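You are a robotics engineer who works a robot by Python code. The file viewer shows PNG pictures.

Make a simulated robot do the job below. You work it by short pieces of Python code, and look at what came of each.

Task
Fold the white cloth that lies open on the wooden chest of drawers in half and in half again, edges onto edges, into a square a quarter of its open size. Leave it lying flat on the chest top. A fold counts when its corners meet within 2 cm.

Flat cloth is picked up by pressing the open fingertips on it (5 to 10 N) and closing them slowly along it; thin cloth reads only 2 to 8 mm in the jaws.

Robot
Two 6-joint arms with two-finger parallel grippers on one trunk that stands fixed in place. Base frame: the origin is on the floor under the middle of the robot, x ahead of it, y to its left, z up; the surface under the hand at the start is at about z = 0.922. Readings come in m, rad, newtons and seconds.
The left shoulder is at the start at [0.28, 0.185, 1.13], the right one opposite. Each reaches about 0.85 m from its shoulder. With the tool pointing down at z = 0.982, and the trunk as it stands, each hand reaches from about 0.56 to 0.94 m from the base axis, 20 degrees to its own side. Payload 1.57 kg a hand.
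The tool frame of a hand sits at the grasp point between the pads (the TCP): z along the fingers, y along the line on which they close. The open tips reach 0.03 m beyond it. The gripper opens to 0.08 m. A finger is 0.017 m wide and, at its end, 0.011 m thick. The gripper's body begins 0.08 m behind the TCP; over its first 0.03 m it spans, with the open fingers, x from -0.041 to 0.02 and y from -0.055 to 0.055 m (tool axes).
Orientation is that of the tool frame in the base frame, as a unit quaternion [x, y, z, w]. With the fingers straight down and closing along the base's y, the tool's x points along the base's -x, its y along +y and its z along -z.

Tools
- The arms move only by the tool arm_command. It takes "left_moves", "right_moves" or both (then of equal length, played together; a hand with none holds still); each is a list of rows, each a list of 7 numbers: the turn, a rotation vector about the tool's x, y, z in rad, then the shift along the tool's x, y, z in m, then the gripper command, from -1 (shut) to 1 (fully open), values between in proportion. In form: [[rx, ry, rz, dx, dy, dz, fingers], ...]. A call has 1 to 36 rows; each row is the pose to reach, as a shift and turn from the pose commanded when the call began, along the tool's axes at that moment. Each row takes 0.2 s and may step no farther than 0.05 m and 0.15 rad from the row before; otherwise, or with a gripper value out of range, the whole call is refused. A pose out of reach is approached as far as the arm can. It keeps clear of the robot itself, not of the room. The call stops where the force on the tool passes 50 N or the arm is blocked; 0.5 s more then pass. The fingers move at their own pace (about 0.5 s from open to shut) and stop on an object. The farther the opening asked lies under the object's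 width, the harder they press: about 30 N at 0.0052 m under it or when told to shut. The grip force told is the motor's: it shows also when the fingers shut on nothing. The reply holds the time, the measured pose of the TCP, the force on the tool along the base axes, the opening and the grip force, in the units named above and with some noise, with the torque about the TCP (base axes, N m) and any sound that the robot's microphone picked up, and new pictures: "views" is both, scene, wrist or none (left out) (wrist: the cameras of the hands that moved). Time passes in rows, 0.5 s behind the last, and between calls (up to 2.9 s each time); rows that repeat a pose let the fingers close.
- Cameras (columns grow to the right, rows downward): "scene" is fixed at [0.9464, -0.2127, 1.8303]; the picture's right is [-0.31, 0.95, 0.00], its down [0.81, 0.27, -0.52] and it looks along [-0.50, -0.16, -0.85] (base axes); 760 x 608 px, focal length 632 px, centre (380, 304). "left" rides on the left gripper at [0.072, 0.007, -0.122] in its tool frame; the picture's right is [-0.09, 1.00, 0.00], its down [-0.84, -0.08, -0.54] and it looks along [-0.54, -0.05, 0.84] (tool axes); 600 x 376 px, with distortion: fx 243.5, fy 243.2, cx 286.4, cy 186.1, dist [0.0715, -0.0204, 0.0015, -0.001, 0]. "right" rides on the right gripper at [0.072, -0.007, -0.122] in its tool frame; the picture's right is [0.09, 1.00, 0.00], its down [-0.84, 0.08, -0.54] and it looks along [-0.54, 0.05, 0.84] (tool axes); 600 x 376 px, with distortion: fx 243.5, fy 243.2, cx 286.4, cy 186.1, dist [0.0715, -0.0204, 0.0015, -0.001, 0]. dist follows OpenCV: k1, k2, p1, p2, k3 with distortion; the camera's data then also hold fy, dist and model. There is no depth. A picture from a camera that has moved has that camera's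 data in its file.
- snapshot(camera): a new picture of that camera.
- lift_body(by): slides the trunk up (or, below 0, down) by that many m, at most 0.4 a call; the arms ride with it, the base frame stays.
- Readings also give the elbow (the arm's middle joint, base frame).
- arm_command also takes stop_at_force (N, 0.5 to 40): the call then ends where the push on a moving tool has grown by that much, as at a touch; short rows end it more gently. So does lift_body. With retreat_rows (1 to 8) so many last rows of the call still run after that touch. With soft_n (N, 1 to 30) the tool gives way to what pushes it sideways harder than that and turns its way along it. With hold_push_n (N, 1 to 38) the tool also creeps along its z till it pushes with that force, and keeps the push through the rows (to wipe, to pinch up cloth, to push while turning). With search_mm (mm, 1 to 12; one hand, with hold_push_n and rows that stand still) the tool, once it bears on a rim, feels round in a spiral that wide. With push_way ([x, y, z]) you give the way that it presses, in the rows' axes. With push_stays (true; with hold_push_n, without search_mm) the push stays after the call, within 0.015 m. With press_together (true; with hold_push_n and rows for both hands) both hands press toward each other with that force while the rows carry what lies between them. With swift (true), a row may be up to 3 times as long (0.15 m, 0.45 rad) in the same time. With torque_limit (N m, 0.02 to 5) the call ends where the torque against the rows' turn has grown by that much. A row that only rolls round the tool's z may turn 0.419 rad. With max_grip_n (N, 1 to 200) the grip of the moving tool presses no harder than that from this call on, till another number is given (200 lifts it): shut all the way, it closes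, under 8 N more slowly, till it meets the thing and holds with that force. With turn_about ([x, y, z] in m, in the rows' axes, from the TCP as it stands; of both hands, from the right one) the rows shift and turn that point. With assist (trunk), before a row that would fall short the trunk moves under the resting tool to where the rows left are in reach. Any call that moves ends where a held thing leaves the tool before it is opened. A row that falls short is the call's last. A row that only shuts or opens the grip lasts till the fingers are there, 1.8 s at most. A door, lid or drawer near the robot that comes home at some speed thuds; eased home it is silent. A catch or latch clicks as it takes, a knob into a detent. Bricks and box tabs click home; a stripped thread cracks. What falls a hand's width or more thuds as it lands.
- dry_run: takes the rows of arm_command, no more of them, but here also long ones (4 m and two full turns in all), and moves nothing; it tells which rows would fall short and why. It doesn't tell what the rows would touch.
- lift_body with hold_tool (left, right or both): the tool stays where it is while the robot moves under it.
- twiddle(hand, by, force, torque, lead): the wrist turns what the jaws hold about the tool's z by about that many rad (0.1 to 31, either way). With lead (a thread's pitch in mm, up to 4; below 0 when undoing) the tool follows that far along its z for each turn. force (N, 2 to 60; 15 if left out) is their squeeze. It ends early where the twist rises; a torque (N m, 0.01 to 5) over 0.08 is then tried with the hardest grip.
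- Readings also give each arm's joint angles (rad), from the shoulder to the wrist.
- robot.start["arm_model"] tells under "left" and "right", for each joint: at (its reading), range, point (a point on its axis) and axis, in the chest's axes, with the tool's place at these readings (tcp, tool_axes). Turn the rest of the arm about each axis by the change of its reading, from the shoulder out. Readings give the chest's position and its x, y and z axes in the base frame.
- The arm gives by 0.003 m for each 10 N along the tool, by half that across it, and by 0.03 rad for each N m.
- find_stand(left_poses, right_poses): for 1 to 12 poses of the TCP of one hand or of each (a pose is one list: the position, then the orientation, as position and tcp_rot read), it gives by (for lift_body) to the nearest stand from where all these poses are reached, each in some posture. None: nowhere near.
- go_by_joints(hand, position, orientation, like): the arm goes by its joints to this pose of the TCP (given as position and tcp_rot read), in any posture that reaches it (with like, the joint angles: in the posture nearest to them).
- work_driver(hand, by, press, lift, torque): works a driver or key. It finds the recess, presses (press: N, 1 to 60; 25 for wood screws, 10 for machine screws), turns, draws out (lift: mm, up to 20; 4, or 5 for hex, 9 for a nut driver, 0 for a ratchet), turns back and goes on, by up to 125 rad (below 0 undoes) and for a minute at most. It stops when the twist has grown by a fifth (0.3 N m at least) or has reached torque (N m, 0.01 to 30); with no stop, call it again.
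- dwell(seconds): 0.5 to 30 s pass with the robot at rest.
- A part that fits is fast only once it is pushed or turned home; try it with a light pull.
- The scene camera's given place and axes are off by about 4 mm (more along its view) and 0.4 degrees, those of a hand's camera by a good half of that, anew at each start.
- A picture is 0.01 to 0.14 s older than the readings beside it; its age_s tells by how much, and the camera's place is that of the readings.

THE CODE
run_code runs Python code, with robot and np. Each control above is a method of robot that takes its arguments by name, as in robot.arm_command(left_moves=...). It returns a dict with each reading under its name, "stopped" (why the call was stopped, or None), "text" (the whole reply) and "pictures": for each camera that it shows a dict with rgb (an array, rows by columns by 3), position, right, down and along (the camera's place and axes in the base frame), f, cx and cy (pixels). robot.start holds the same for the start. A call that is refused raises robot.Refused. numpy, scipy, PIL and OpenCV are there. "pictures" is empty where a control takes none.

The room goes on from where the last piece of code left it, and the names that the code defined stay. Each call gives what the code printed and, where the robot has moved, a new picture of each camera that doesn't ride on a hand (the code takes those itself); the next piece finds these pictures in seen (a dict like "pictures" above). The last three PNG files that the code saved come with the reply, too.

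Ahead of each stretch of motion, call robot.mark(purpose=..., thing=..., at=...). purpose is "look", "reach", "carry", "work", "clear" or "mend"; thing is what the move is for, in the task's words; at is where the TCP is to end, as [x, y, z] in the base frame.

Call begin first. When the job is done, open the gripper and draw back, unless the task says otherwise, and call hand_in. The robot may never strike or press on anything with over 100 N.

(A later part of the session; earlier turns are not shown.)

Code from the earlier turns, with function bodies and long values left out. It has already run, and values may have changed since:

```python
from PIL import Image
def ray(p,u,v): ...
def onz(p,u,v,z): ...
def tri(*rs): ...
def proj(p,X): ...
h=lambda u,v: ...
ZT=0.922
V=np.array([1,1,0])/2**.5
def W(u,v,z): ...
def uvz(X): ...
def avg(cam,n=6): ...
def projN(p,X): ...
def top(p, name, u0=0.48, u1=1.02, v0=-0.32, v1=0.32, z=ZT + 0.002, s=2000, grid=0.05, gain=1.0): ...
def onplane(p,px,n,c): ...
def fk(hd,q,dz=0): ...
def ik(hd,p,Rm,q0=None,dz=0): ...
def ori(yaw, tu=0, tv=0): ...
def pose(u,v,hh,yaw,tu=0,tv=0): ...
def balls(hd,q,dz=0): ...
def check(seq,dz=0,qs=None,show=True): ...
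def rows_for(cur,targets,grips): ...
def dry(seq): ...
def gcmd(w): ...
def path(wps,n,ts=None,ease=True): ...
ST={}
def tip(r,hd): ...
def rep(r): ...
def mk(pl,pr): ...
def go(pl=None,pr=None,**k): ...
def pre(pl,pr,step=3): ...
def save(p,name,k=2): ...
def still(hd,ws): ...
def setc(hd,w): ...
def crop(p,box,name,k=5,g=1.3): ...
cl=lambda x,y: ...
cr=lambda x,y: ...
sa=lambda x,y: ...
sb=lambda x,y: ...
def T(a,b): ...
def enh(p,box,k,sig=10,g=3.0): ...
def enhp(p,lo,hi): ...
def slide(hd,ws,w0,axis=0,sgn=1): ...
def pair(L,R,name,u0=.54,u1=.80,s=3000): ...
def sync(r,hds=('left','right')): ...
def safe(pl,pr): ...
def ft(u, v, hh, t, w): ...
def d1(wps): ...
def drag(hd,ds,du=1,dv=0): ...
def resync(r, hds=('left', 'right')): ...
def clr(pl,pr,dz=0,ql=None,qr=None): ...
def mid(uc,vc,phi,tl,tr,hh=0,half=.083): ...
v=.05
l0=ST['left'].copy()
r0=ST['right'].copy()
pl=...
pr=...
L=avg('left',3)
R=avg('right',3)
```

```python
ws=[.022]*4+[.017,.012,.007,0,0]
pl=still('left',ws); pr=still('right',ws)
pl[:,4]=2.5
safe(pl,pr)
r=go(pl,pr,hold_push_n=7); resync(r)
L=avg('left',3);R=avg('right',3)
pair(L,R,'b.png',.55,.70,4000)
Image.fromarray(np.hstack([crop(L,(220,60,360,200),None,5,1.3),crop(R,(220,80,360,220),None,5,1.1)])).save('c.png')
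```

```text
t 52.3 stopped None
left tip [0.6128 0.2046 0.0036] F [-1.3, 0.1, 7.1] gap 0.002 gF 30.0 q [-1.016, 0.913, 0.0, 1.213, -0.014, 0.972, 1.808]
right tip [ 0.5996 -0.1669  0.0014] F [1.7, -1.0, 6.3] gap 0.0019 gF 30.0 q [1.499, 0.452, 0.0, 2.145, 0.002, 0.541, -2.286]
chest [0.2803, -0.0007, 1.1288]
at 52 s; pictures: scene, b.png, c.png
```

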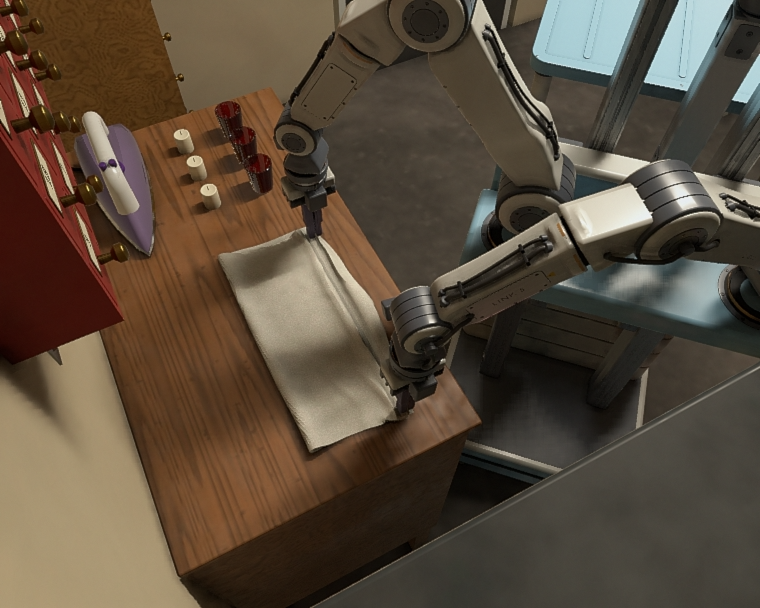

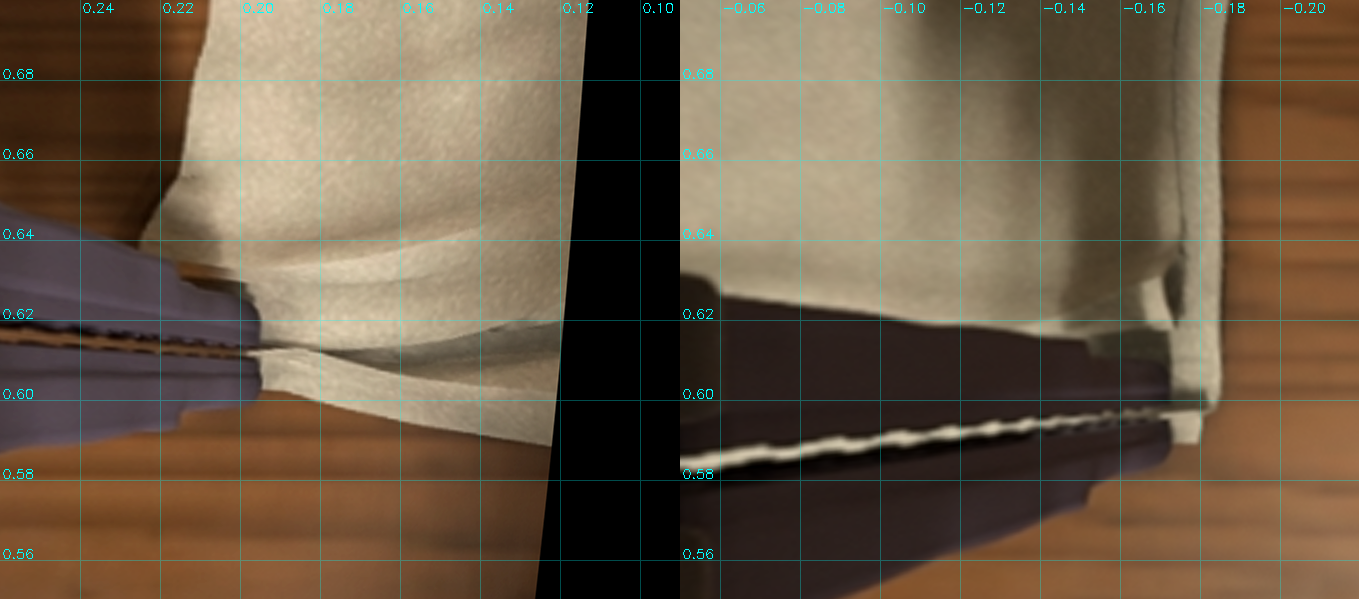

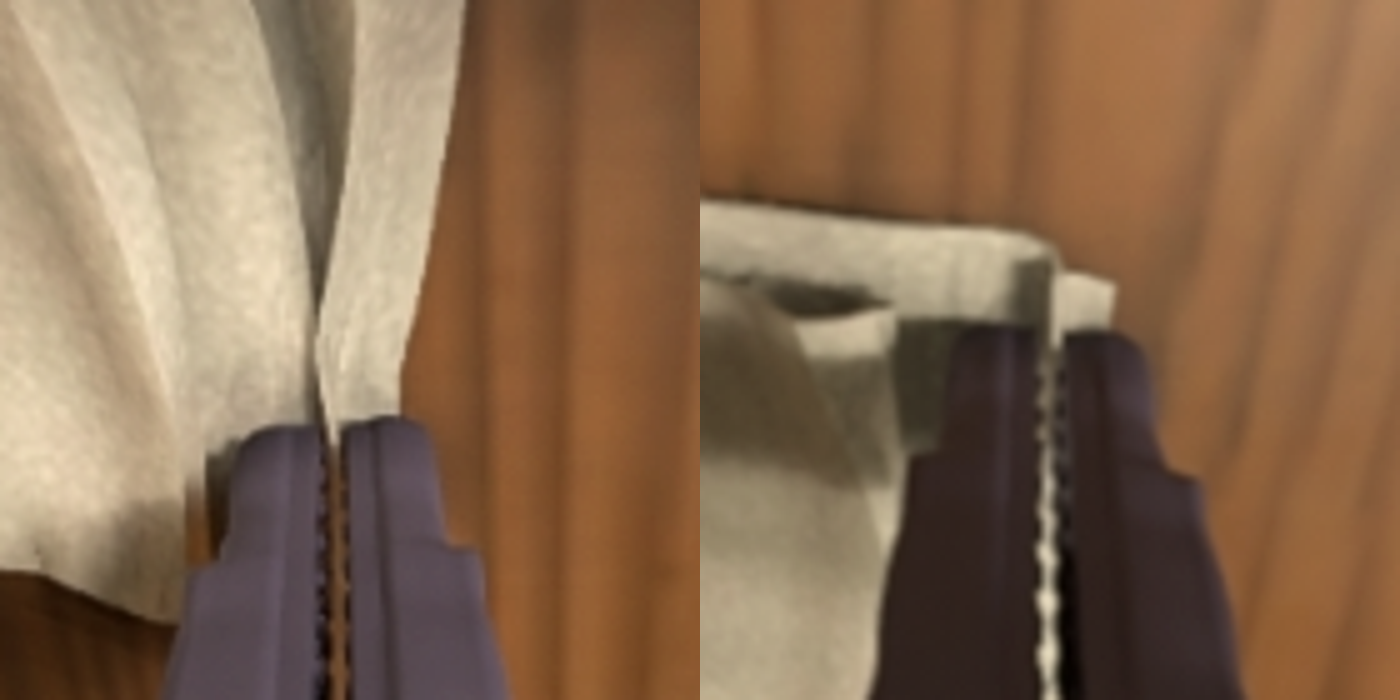

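```python
ST['left'][6]=0;ST['right'][6]=0
sp=ST['left'][1]-ST['right'][1];print(sp)
pl=path([ST['left'],[.610,.217,.20,45,17,0,0],[.572,.230,.402,45,33,0,0]],22,[0,.45,1])
pr=path([ST['right'],[.606,.217-sp,.20,45,10,0,0],[.572,.230-sp,.402,45,20,0,0]],22,[0,.45,1])
pre(pl,pr,7);safe(pl,pr)
robot.mark(purpose='mend',thing='white cloth, hang it open to relay the first fold',at=[float(x) for x in pose(*pl[-1][:6])[0]])
r=go(pl,pr)
L=avg('left',2);R=avg('right',2);save(L,'l.png');save(R,'r.png')
S=avg('scene',2);save(S,'s.png')
```

```text
0.3715538954855033
0        err 0.000 0.000 arms 0.122 16  6 cab 0.248 shelf 0.067 [-1.01  0.89  1.23 -0.01  0.97  1.81] [ 1.5   0.43  2.14  0.01  0.56 -2.29]
7        err 0.000 0.000 arms 0.113 17  9 cab 0.241 shelf 0.067 [-1.02  0.59  1.32 -0.06  1.01  1.83] [ 1.53  0.1   2.05  0.11  0.89 -2.38]
14       err 0.000 0.000 arms 0.086 18 12 cab 0.241 shelf 0.067 [-1.03  0.33  1.25 -0.11  1.13  1.84] [ 1.61 -0.11  1.75  0.2   1.33 -2.42]
21       err 0.000 0.000 arms 0.078 19 12 cab 0.275 shelf 0.067 [-1.05  0.2   1.17 -0.15  1.22  1.84] [ 1.71 -0.15  1.48  0.28  1.59 -2.46]
every row is in reach
t 57.2 stopped None
left tip [0.5705 0.2305 0.3979] F [0.4, 0.1, 1.2] gap 0.0021 gF 29.8 q [-1.049, 0.194, 0.0, 1.189, -0.15, 1.204, 1.847]
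right tip [ 0.5702 -0.1408  0.4012] F [-0.4, -0.1, -0.5] gap 0.002 gF 29.7 q [1.726, -0.155, 0.0, 1.485, 0.284, 1.602, -2.471]
chest [0.2806, -0.0009, 1.1287]
at 60 s; pictures: scene, l.png, r.png, s.png
```

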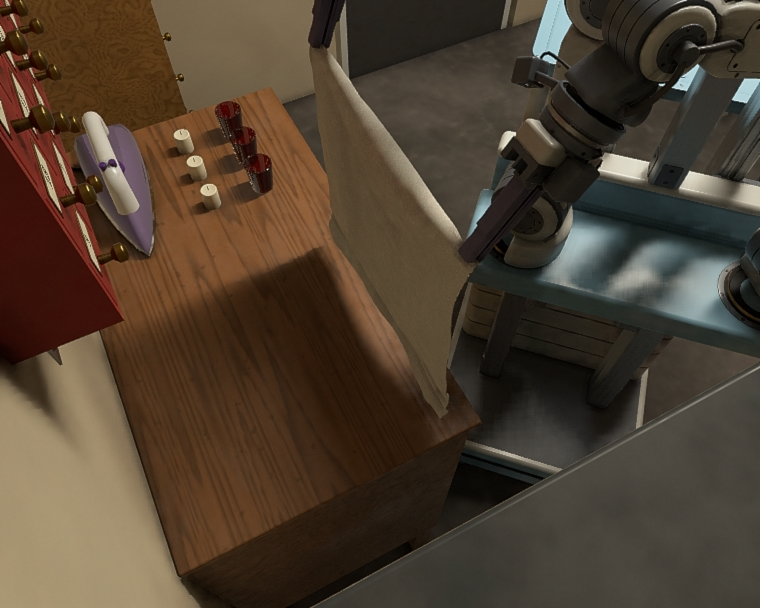

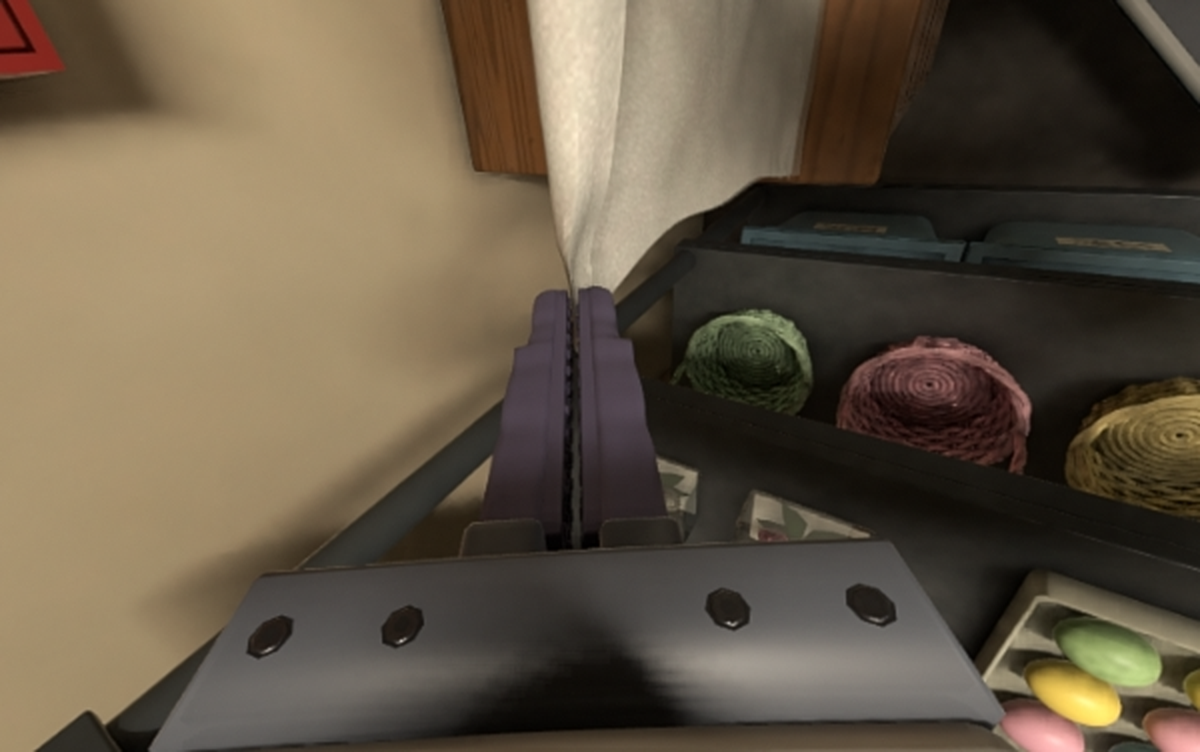

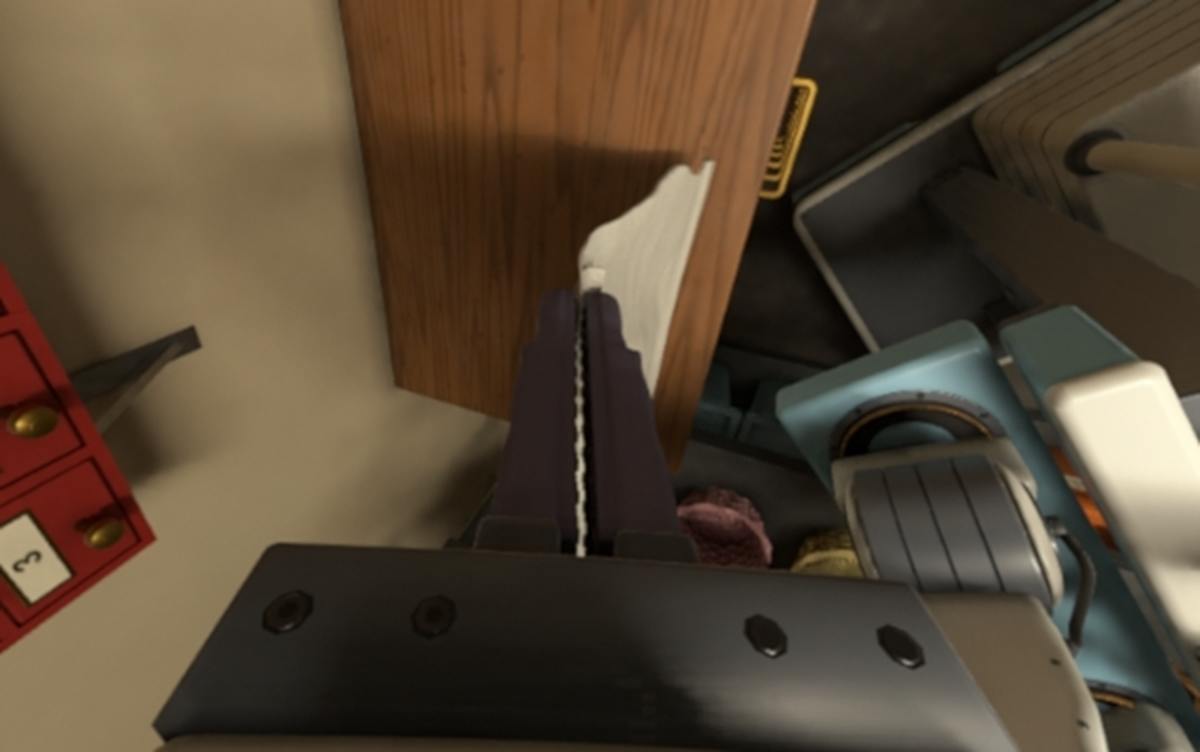

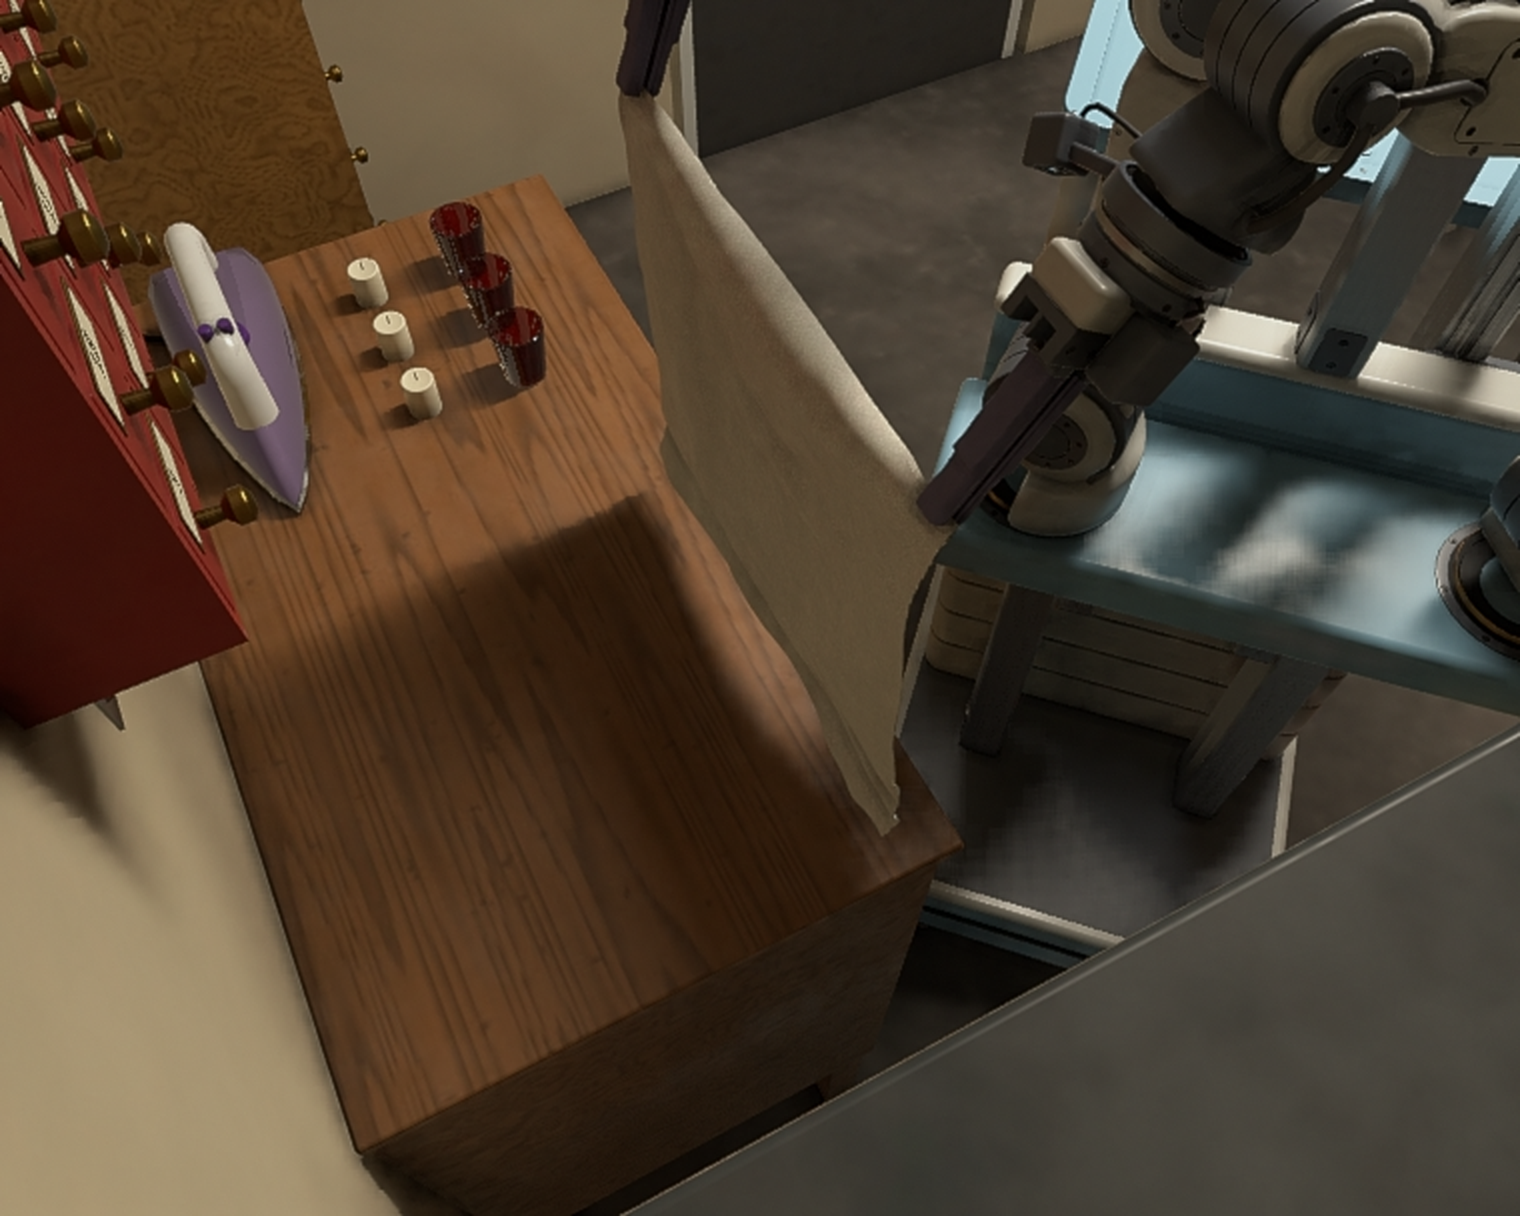

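```python
L=avg('left',6);R=avg('right',6);S=avg('scene',8)
print(T(ray(S,*h(885,835)),ray(L,*h(798,175))),T(ray(S,*h(662,465)),ray(R,*h(713,160))))
crop(S,(310,190,480,430),'s.png',5,1.7)
Image.fromarray(np.hstack([crop(L,(330,20,430,120),None,7,1.5),crop(R,(280,60,380,160),None,7,1.1)])).save('c.png')
```

```text
(array([0.5797, 0.2591, 0.0401]), np.float64(0.0069)) (array([ 0.5745, -0.1395,  0.0198]), np.float64(0.0097))
at 70 s; pictures: s.png, c.png
```

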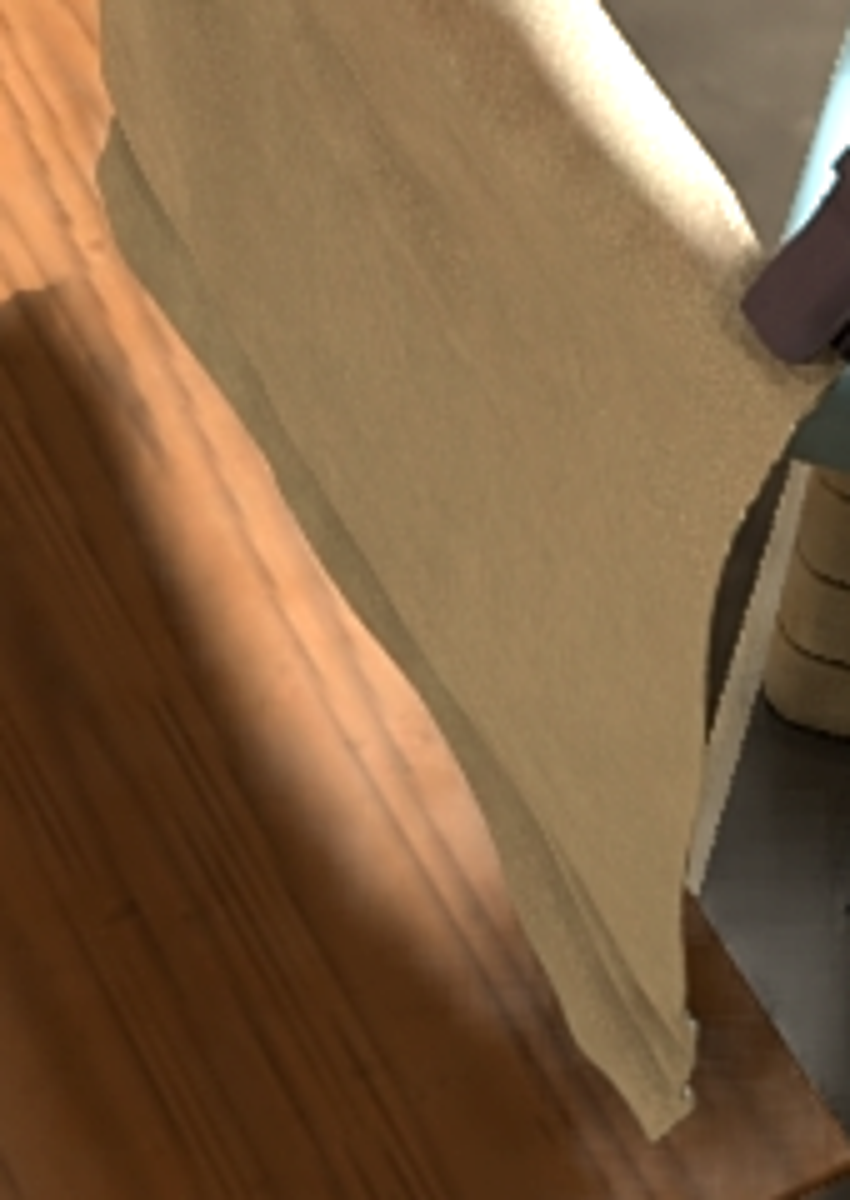

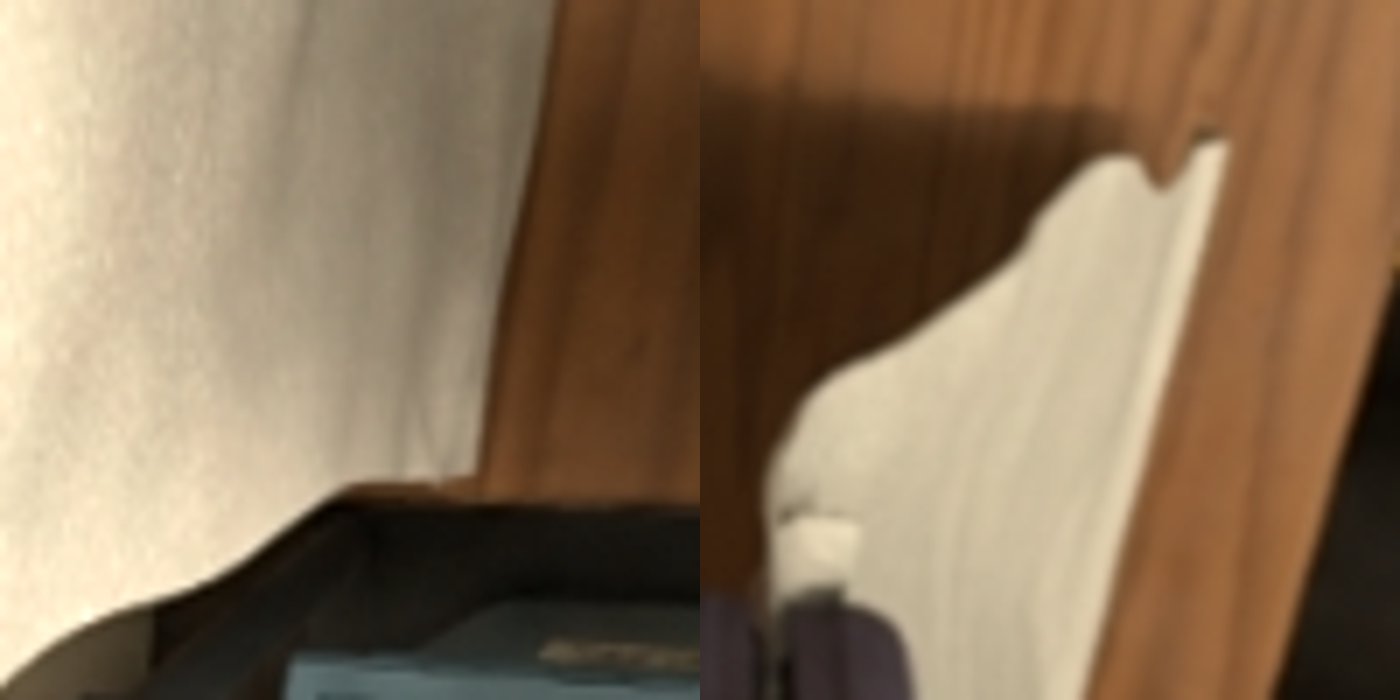

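```python
sc=lambda x,y:(310+x/5-.5,190+y/5-.5)
for px in [(100,0),(102,70),(115,115),(97,170),(103,215),(115,245)]:
    print('R edge',uvz(onplane(S,sc(*px),V,-0.147))-[0,0,ZT])
for px in [(705,760),(685,900),(686,1010),(697,1030),(692,1105),(655,1142)]:
    print('L edge',uvz(onplane(S,sc(*px),V,0.259))-[0,0,ZT])
rc=lambda x,y:(280+(x-700)/7-.5,60+y/7-.5)
for px in [(1110,155),(1140,160),(1163,190),(1195,135),(1228,140)]:
    print('R cam',uvz(onz(R,*rc(*px),ZT+.05)))
print(T(ray(S,*sc(115,115)),ray(R,*rc(1228,140))),T(ray(S,*sc(97,170)),ray(R,*rc(1195,130))),T(ray(S,*sc(103,215)),ray(R,*rc(1215,130))))
S1=avg('scene',1);S2=avg('scene',1)
Image.fromarray(np.hstack([crop(S1,(310,190,370,280),None,9,1.7),crop(S2,(410,350,470,440),None,9,1.9)])).save('c.png')
```

```text
R edge [ 0.5763 -0.147   0.1242]
R edge [ 0.5781 -0.147   0.0903]
R edge [ 0.575  -0.147   0.0653]
R edge [ 0.5837 -0.147   0.0402]
R edge [ 0.5833 -0.147   0.0146]
R edge [ 0.58   -0.147  -0.0048]
L edge [0.6014 0.259  0.2936]
L edge [0.5989 0.259  0.2206]
L edge [0.5911 0.259  0.1476]
L edge [0.5858 0.259  0.1291]
L edge [0.5813 0.259  0.0717]
L edge [0.5918 0.259  0.0557]
R cam [ 0.5947 -0.1329  0.972 ]
R cam [ 0.5867 -0.1328  0.972 ]
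R cam [ 0.5791 -0.1265  0.972 ]
R cam [ 0.574  -0.1406  0.972 ]
R cam [ 0.5655 -0.1405  0.972 ]
(array([ 0.5696, -0.1448,  0.0651]), np.float64(0.0058)) (array([ 0.5798, -0.1427,  0.0431]), np.float64(0.0052)) (array([ 0.5784, -0.1406,  0.0196]), np.float64(0.0068))
at 73 s; pictures: c.png
```

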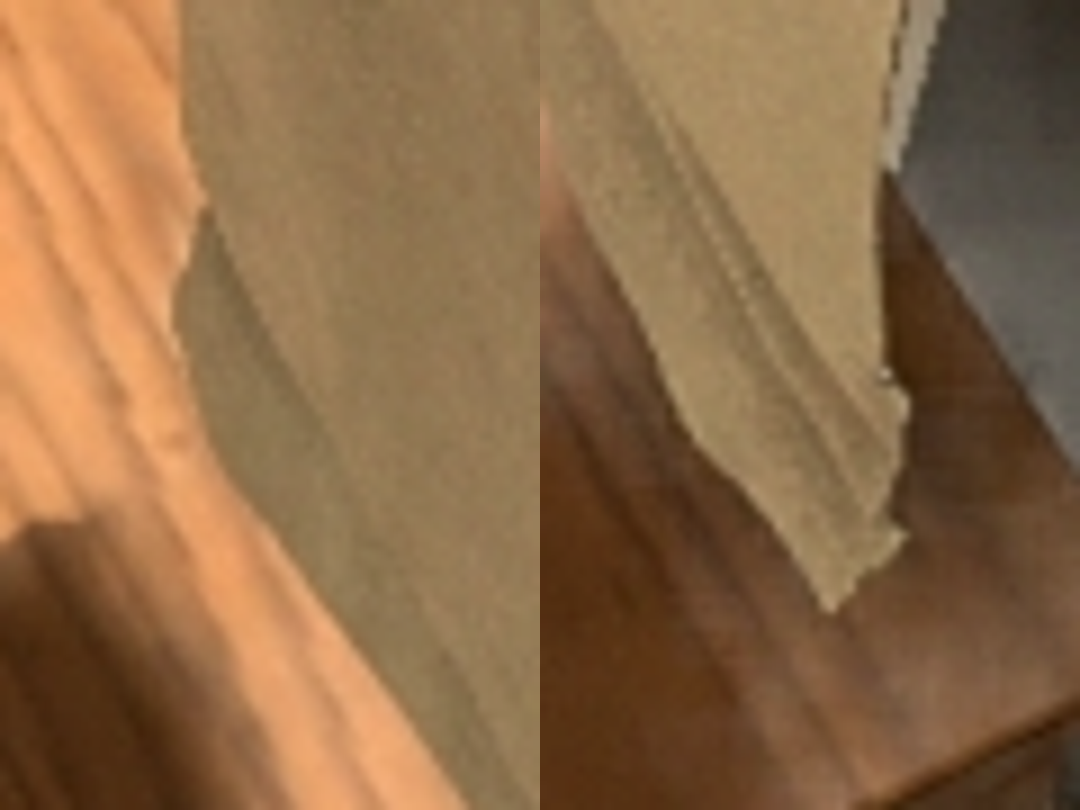

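```python
wp=[(.572,.402,33,20),(.510,.398,24,8),(.486,.375,20,4),(.486,.338,19,3),(.515,.316,21,6),(.59,.313,28,14),(.66,.303,35,20),(.735,.235,40,23),(.792,.176,43,25)]
ts=np.cumsum([0,4.5,3,2.5,2.5,4,3.5,5,5])
pl=path([[u,.230,hh,45,a,0,0] for u,hh,a,b in wp],34,ts)
pr=path([[u,.230-sp,hh,45,b,0,0] for u,hh,a,b in wp],34,ts)
pre(pl,pr,4);safe(pl,pr)
robot.mark(purpose='work',thing='white cloth, first fold: lay its lower half flat',at=[float(x) for x in pose(*pl[-1][:6])[0]])
r=go(pl,pr)
L=avg('left',2);R=avg('right',2);save(L,'l.png');save(R,'r.png')
S=avg('scene',3);top(S,'t.png',.48,.88,-.25,.32,s=2400)
```

```text
0        err 0.000 0.000 arms 0.079 19 12 cab 0.278 shelf 0.067 [-1.05  0.19  1.17 -0.15  1.23  1.84] [ 1.72 -0.15  1.48  0.26  1.61 -2.46]
4        err 0.000 0.000 arms 0.076 35 12 cab 0.297 shelf 0.067 [-1.06  0.15  1.19 -0.13  1.34  1.85] [ 1.73 -0.15  1.45  0.17  1.72 -2.48]
8        err 0.000 0.000 arms 0.055 35 12 cab 0.321 shelf 0.067 [-1.07  0.1   1.26 -0.1   1.42  1.85] [ 1.76 -0.18  1.51  0.08  1.76 -2.53]
12       err 0.000 0.000 arms 0.053 20 12 cab 0.322 shelf 0.067 [-1.07  0.07  1.47 -0.1   1.27  1.87] [ 1.75 -0.22  1.73  0.04  1.6  -2.53]
16       err 0.000 0.000 arms 0.075 19 12 cab 0.266 shelf 0.067 [-1.03  0.21  1.4  -0.12  1.11  1.85] [ 1.64 -0.15  1.76  0.14  1.42 -2.43]
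20       err 0.000 0.000 arms 0.104 18 11 cab 0.193 shelf 0.067 [-1.    0.4   1.24 -0.15  0.93  1.84] [ 1.5  -0.04  1.7   0.24  1.22 -2.34]
24       err 0.000 0.000 arms 0.122 17  9 cab 0.134 shelf 0.067 [-0.98  0.57  1.17 -0.18  0.73  1.86] [ 1.4   0.1   1.74  0.27  0.99 -2.3 ]
28       err 0.000 0.000 arms 0.129 17  8 cab 0.108 shelf 0.067 [-0.97  0.72  1.08 -0.21  0.63  1.88] [ 1.35  0.23  1.74  0.3   0.83 -2.3 ]
32       err 0.000 0.000 arms 0.132 16  7 cab 0.104 shelf 0.067 [-0.96  0.82  1.   -0.22  0.59  1.88] [ 1.32  0.31  1.73  0.32  0.75 -2.3 ]
33       err 0.000 0.000 arms 0.132 16  7 cab 0.105 shelf 0.067 [-0.96  0.84  0.98 -0.22  0.59  1.88] [ 1.31  0.32  1.73  0.32  0.74 -2.3 ]
every row is in reach
t 82.4 stopped None
left tip [0.7883 0.2301 0.1712] F [-0.4, 0.0, -0.2] gap 0.0021 gF 30.0 q [-0.963, 0.833, 0.0, 1.007, -0.229, 0.569, 1.892]
right tip [ 0.7896 -0.1409  0.1767] F [0.5, 0.3, -0.2] gap 0.002 gF 30.2 q [1.321, 0.309, 0.0, 1.738, 0.328, 0.738, -2.313]
chest [0.2806, -0.0009, 1.1287]
at 86 s; pictures: scene, l.png, r.png, t.png
```

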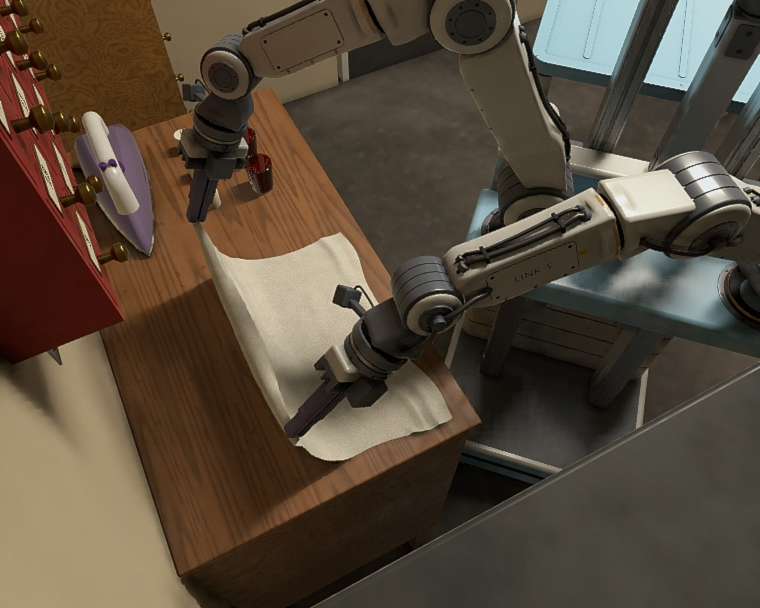

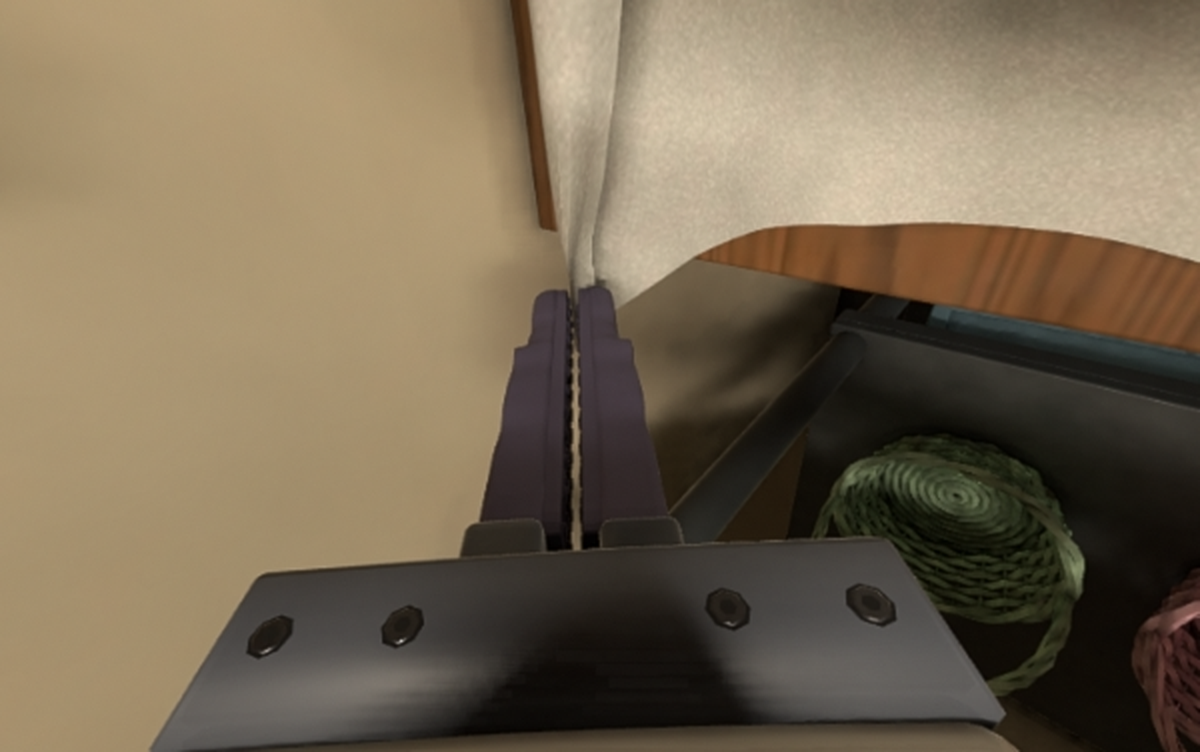

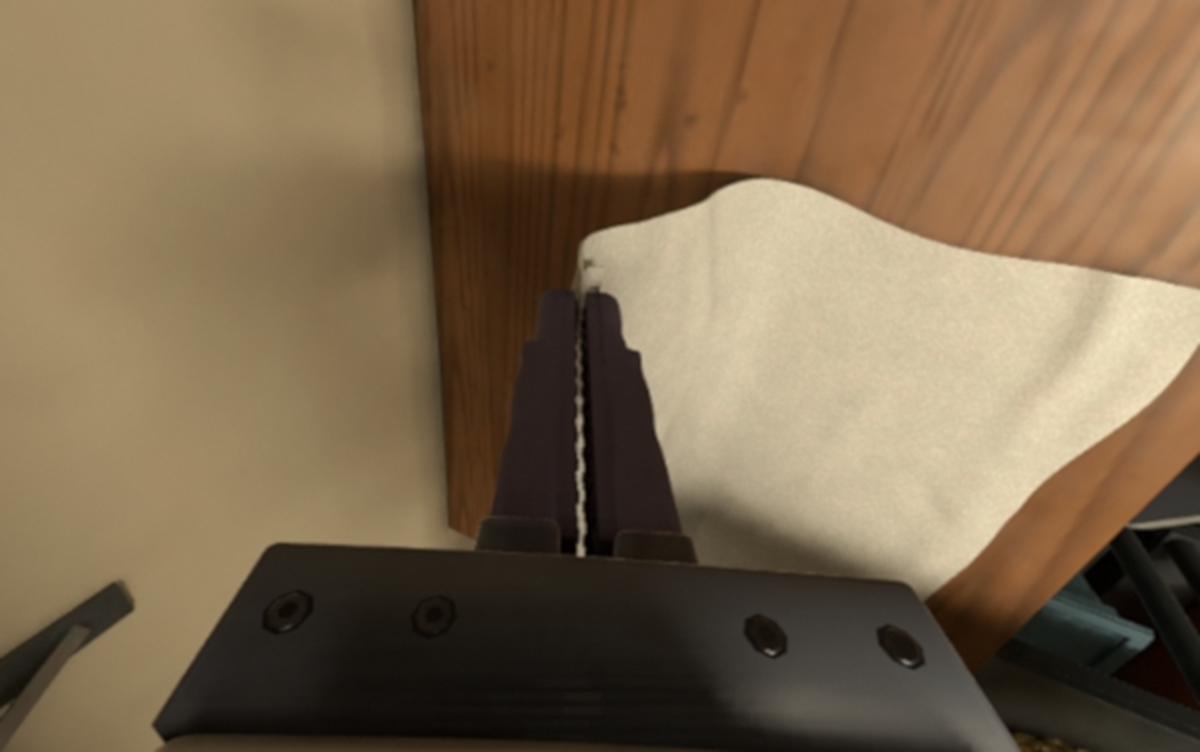

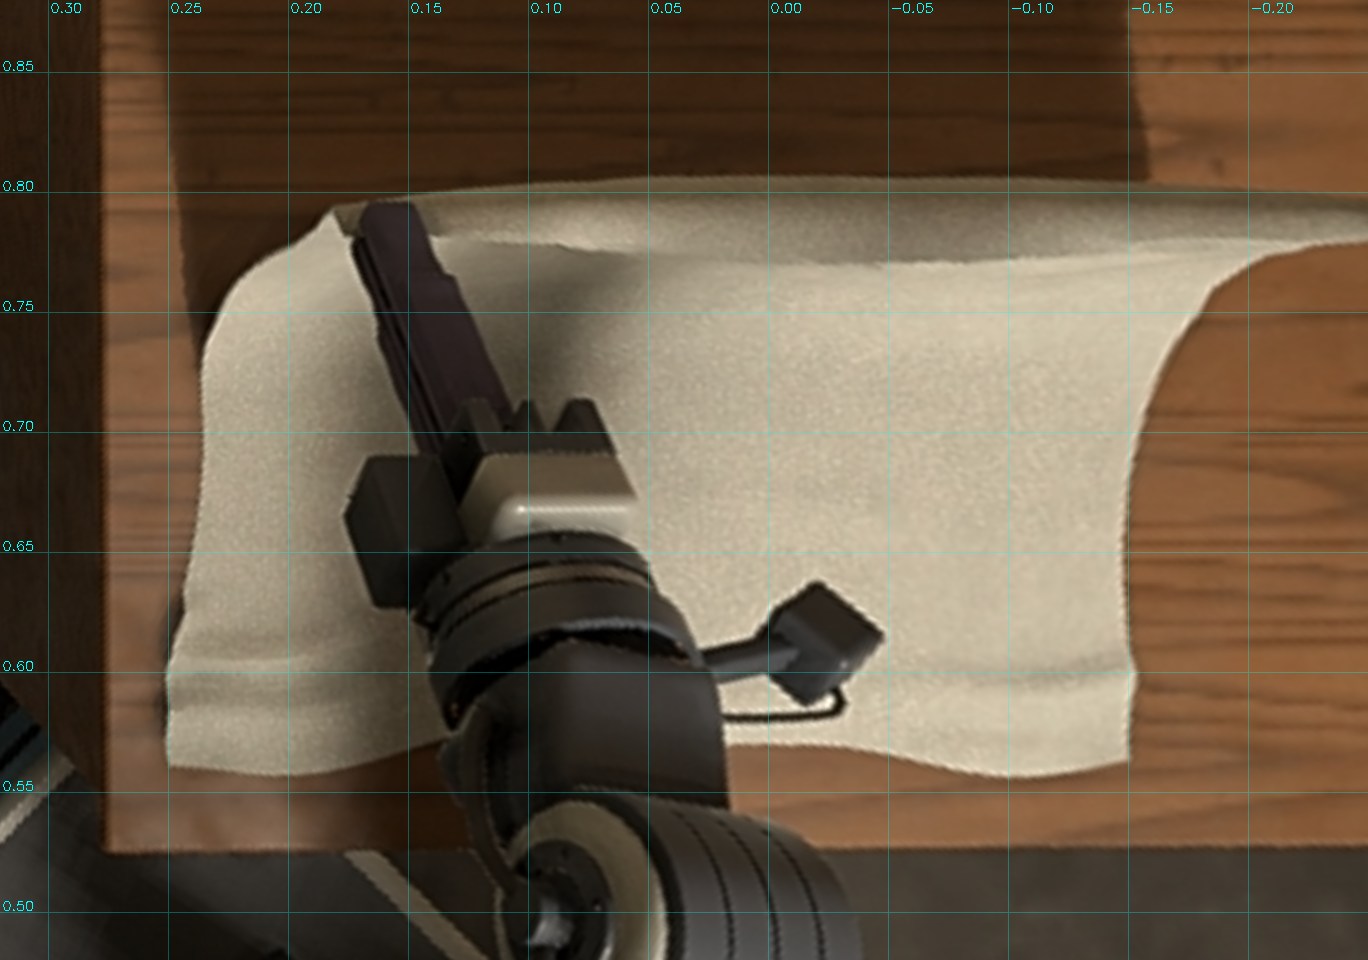

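```python
wp=[(.792,.176,43,25,0),(.745,.165,36,21,.3),(.680,.120,24,14,.7),(.615,.058,9,5,1),(.579,.022,1,0,1),(.580,.009,0,0,1)]
ts=[0,.2,.45,.7,.88,1]
pl=path([[u,.230+.008*s,hh+.001*s,45,a,0,0] for u,hh,a,b,s in wp],18,ts)
pr=path([[u+.001*s,.230-sp+.0075*s,hh,45,b,0,0] for u,hh,a,b,s in wp],18,ts)
safe(pl,pr)
robot.mark(purpose='work',thing='white cloth, first fold: edge onto edge',at=[float(x) for x in pose(*pl[-1][:6])[0]])
r=go(pl,pr)
L=avg('left',2);R=avg('right',2);S=avg('scene',2)
def pair(L,R,name,u0=.52,u1=.80,s=3000,vl=(.12,.29),vr=(-.19,-.02)):
    a=top(L,None,u0,u1,*vl,s=s,grid=.02,z=ZT+.003,gain=1.2);b=top(R,None,u0,u1,*vr,s=s,grid=.02,z=ZT+.003)
    Image.fromarray(np.hstack([a,b])).save(name)
def close2(name='c.png'):
    Image.fromarray(np.hstack([crop(L,(220,60,360,200),None,5,1.3),crop(R,(220,80,360,220),None,5,1.1)])).save(name)
pair(L,R,'b.png');close2();top(S,'t.png',.48,.85,-.22,.32,s=2400)
```

```text
t 92.6 stopped None
left tip [0.5771 0.2385 0.0061] F [-0.4, -0.1, -0.6] gap 0.0021 gF 30.3 q [-0.962, 0.812, 0.0, 1.401, 0.0, 0.925, 1.744]
right tip [ 0.5812 -0.1317  0.0082] F [0.3, -0.6, 0.0] gap 0.002 gF 30.0 q [1.461, 0.361, 0.0, 2.278, 0.014, 0.499, -2.26]
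chest [0.2806, -0.0009, 1.1287]
at 93 s; pictures: scene, b.png, c.png, t.png
```

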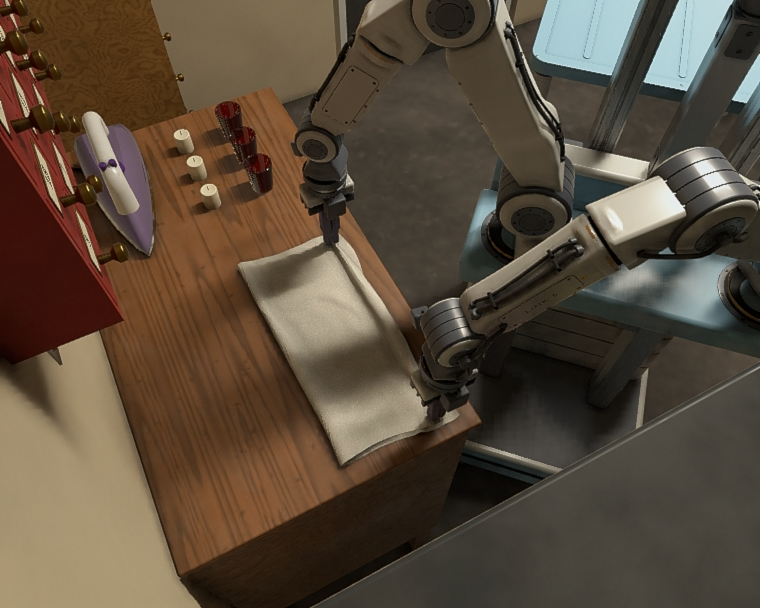

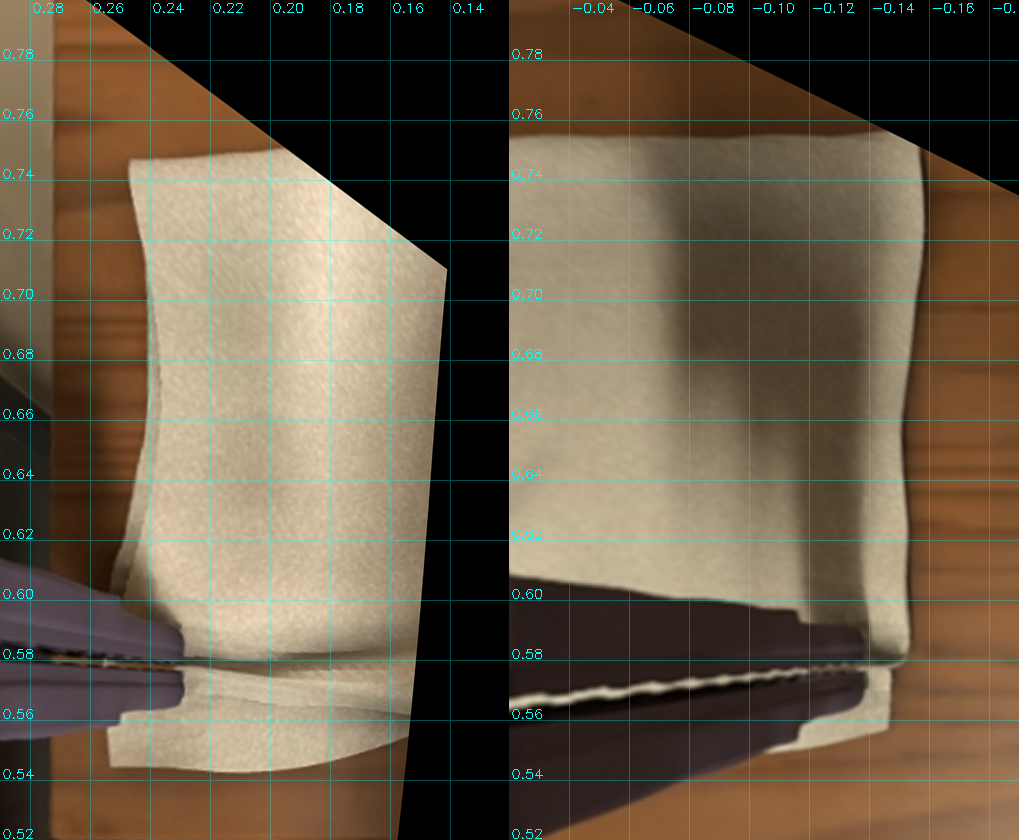

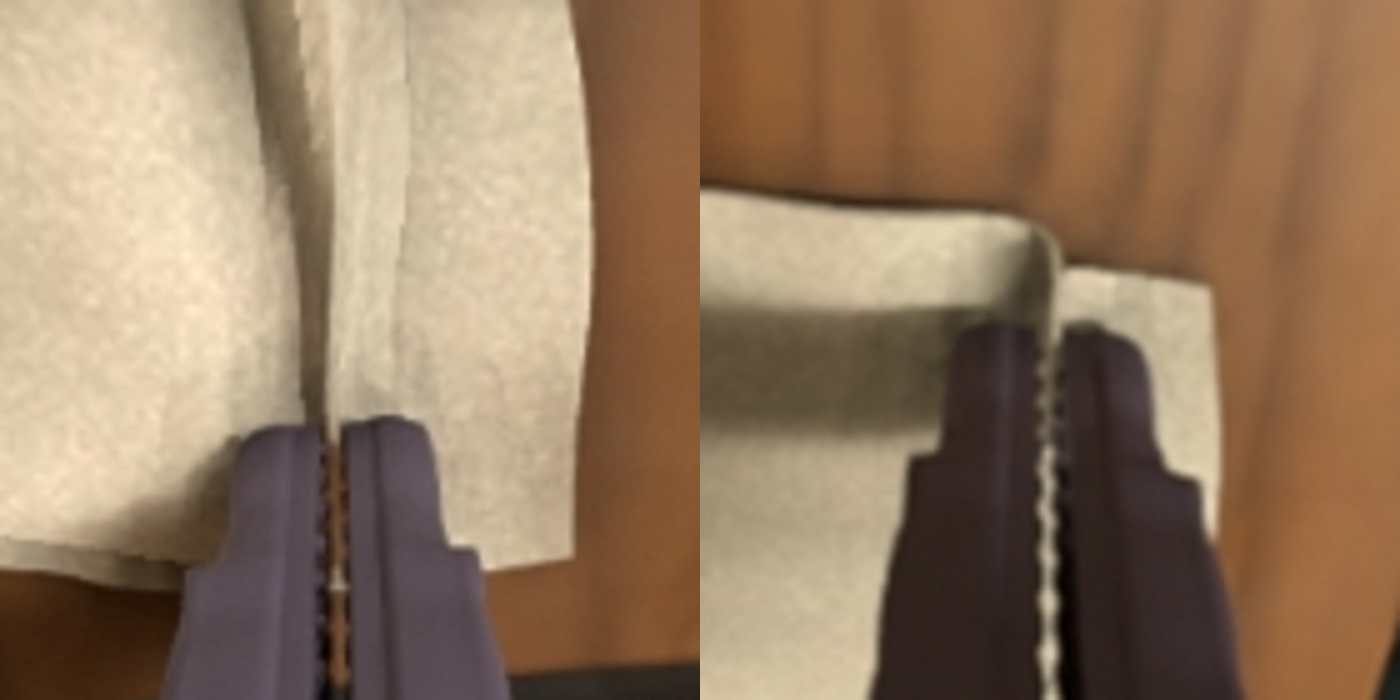

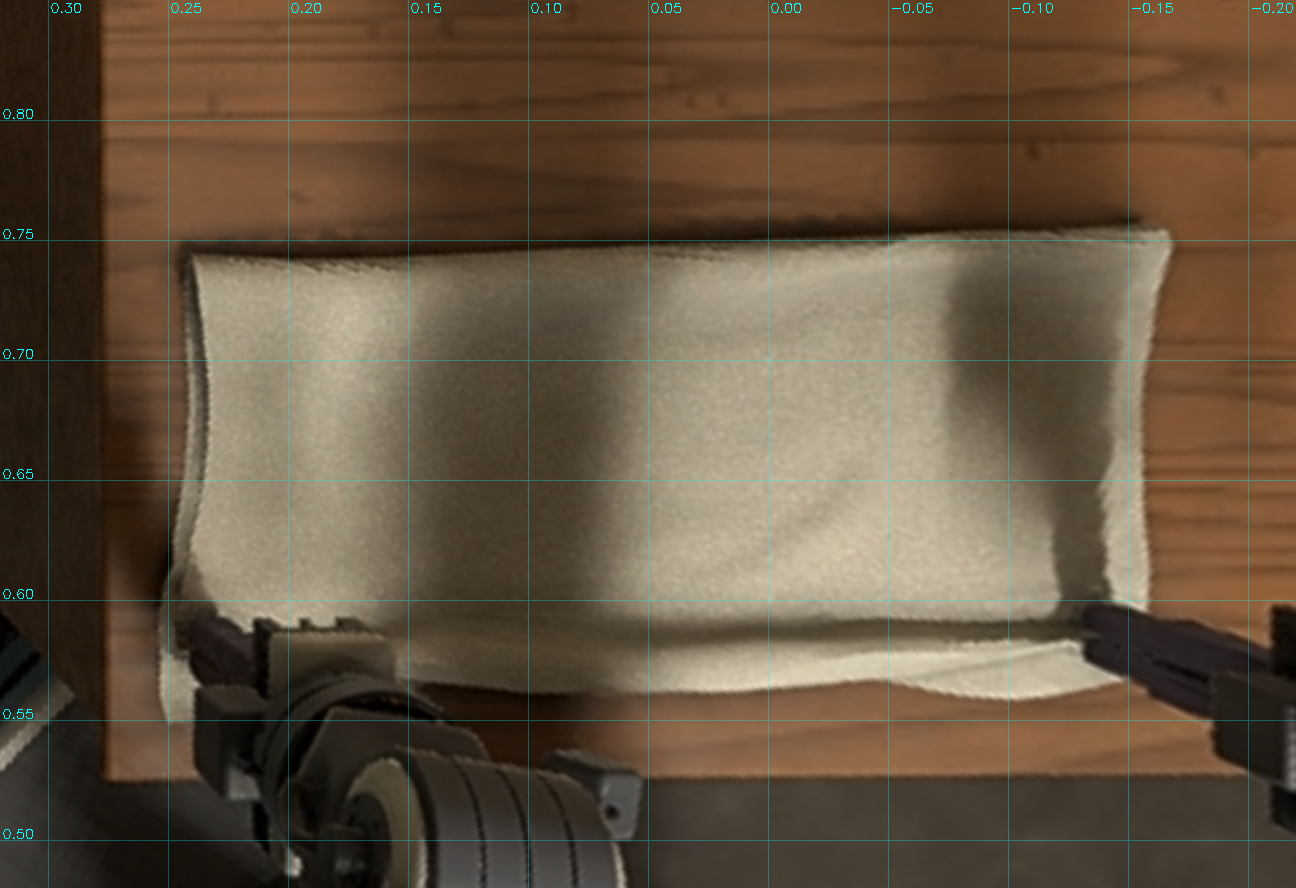

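```python
def spread(hd,ws):
    return np.array([np.r_[ST[hd][:6]+[-max(w-.002,0)/2,0,0,0,0,0],w] for w in ws])
ws=[0]*4+[.006,.010,.014,.018,.022,.026,.026]
pl,pr=spread('left',ws),spread('right',ws);safe(pl,pr)
robot.mark(purpose='work',thing='white cloth, smooth the corners down',at=[float(x) for x in pose(*pl[-1][:6])[0]])
r=go(pl,pr,hold_push_n=5);resync(r)
L=avg('left',2);R=avg('right',2);S=avg('scene',2)
pair(L,R,'b.png');close2();top(S,'t.png',.48,.85,-.22,.32,s=2400)
```

```text
t 95.2 stopped None
left tip [0.5664 0.2378 0.0006] F [1.6, -1.3, 4.5] gap 0.0258 gF 0.1 q [-0.965, 0.791, 0.0, 1.461, 0.003, 0.887, 1.745]
right tip [ 0.5703 -0.1335  0.0011] F [1.1, -1.0, 3.4] gap 0.0258 gF 0.0 q [1.489, 0.36, 0.0, 2.316, 0.019, 0.459, -2.292]
chest [0.2805, -0.0008, 1.1287]
at 95 s; pictures: scene, b.png, c.png, t.png
```

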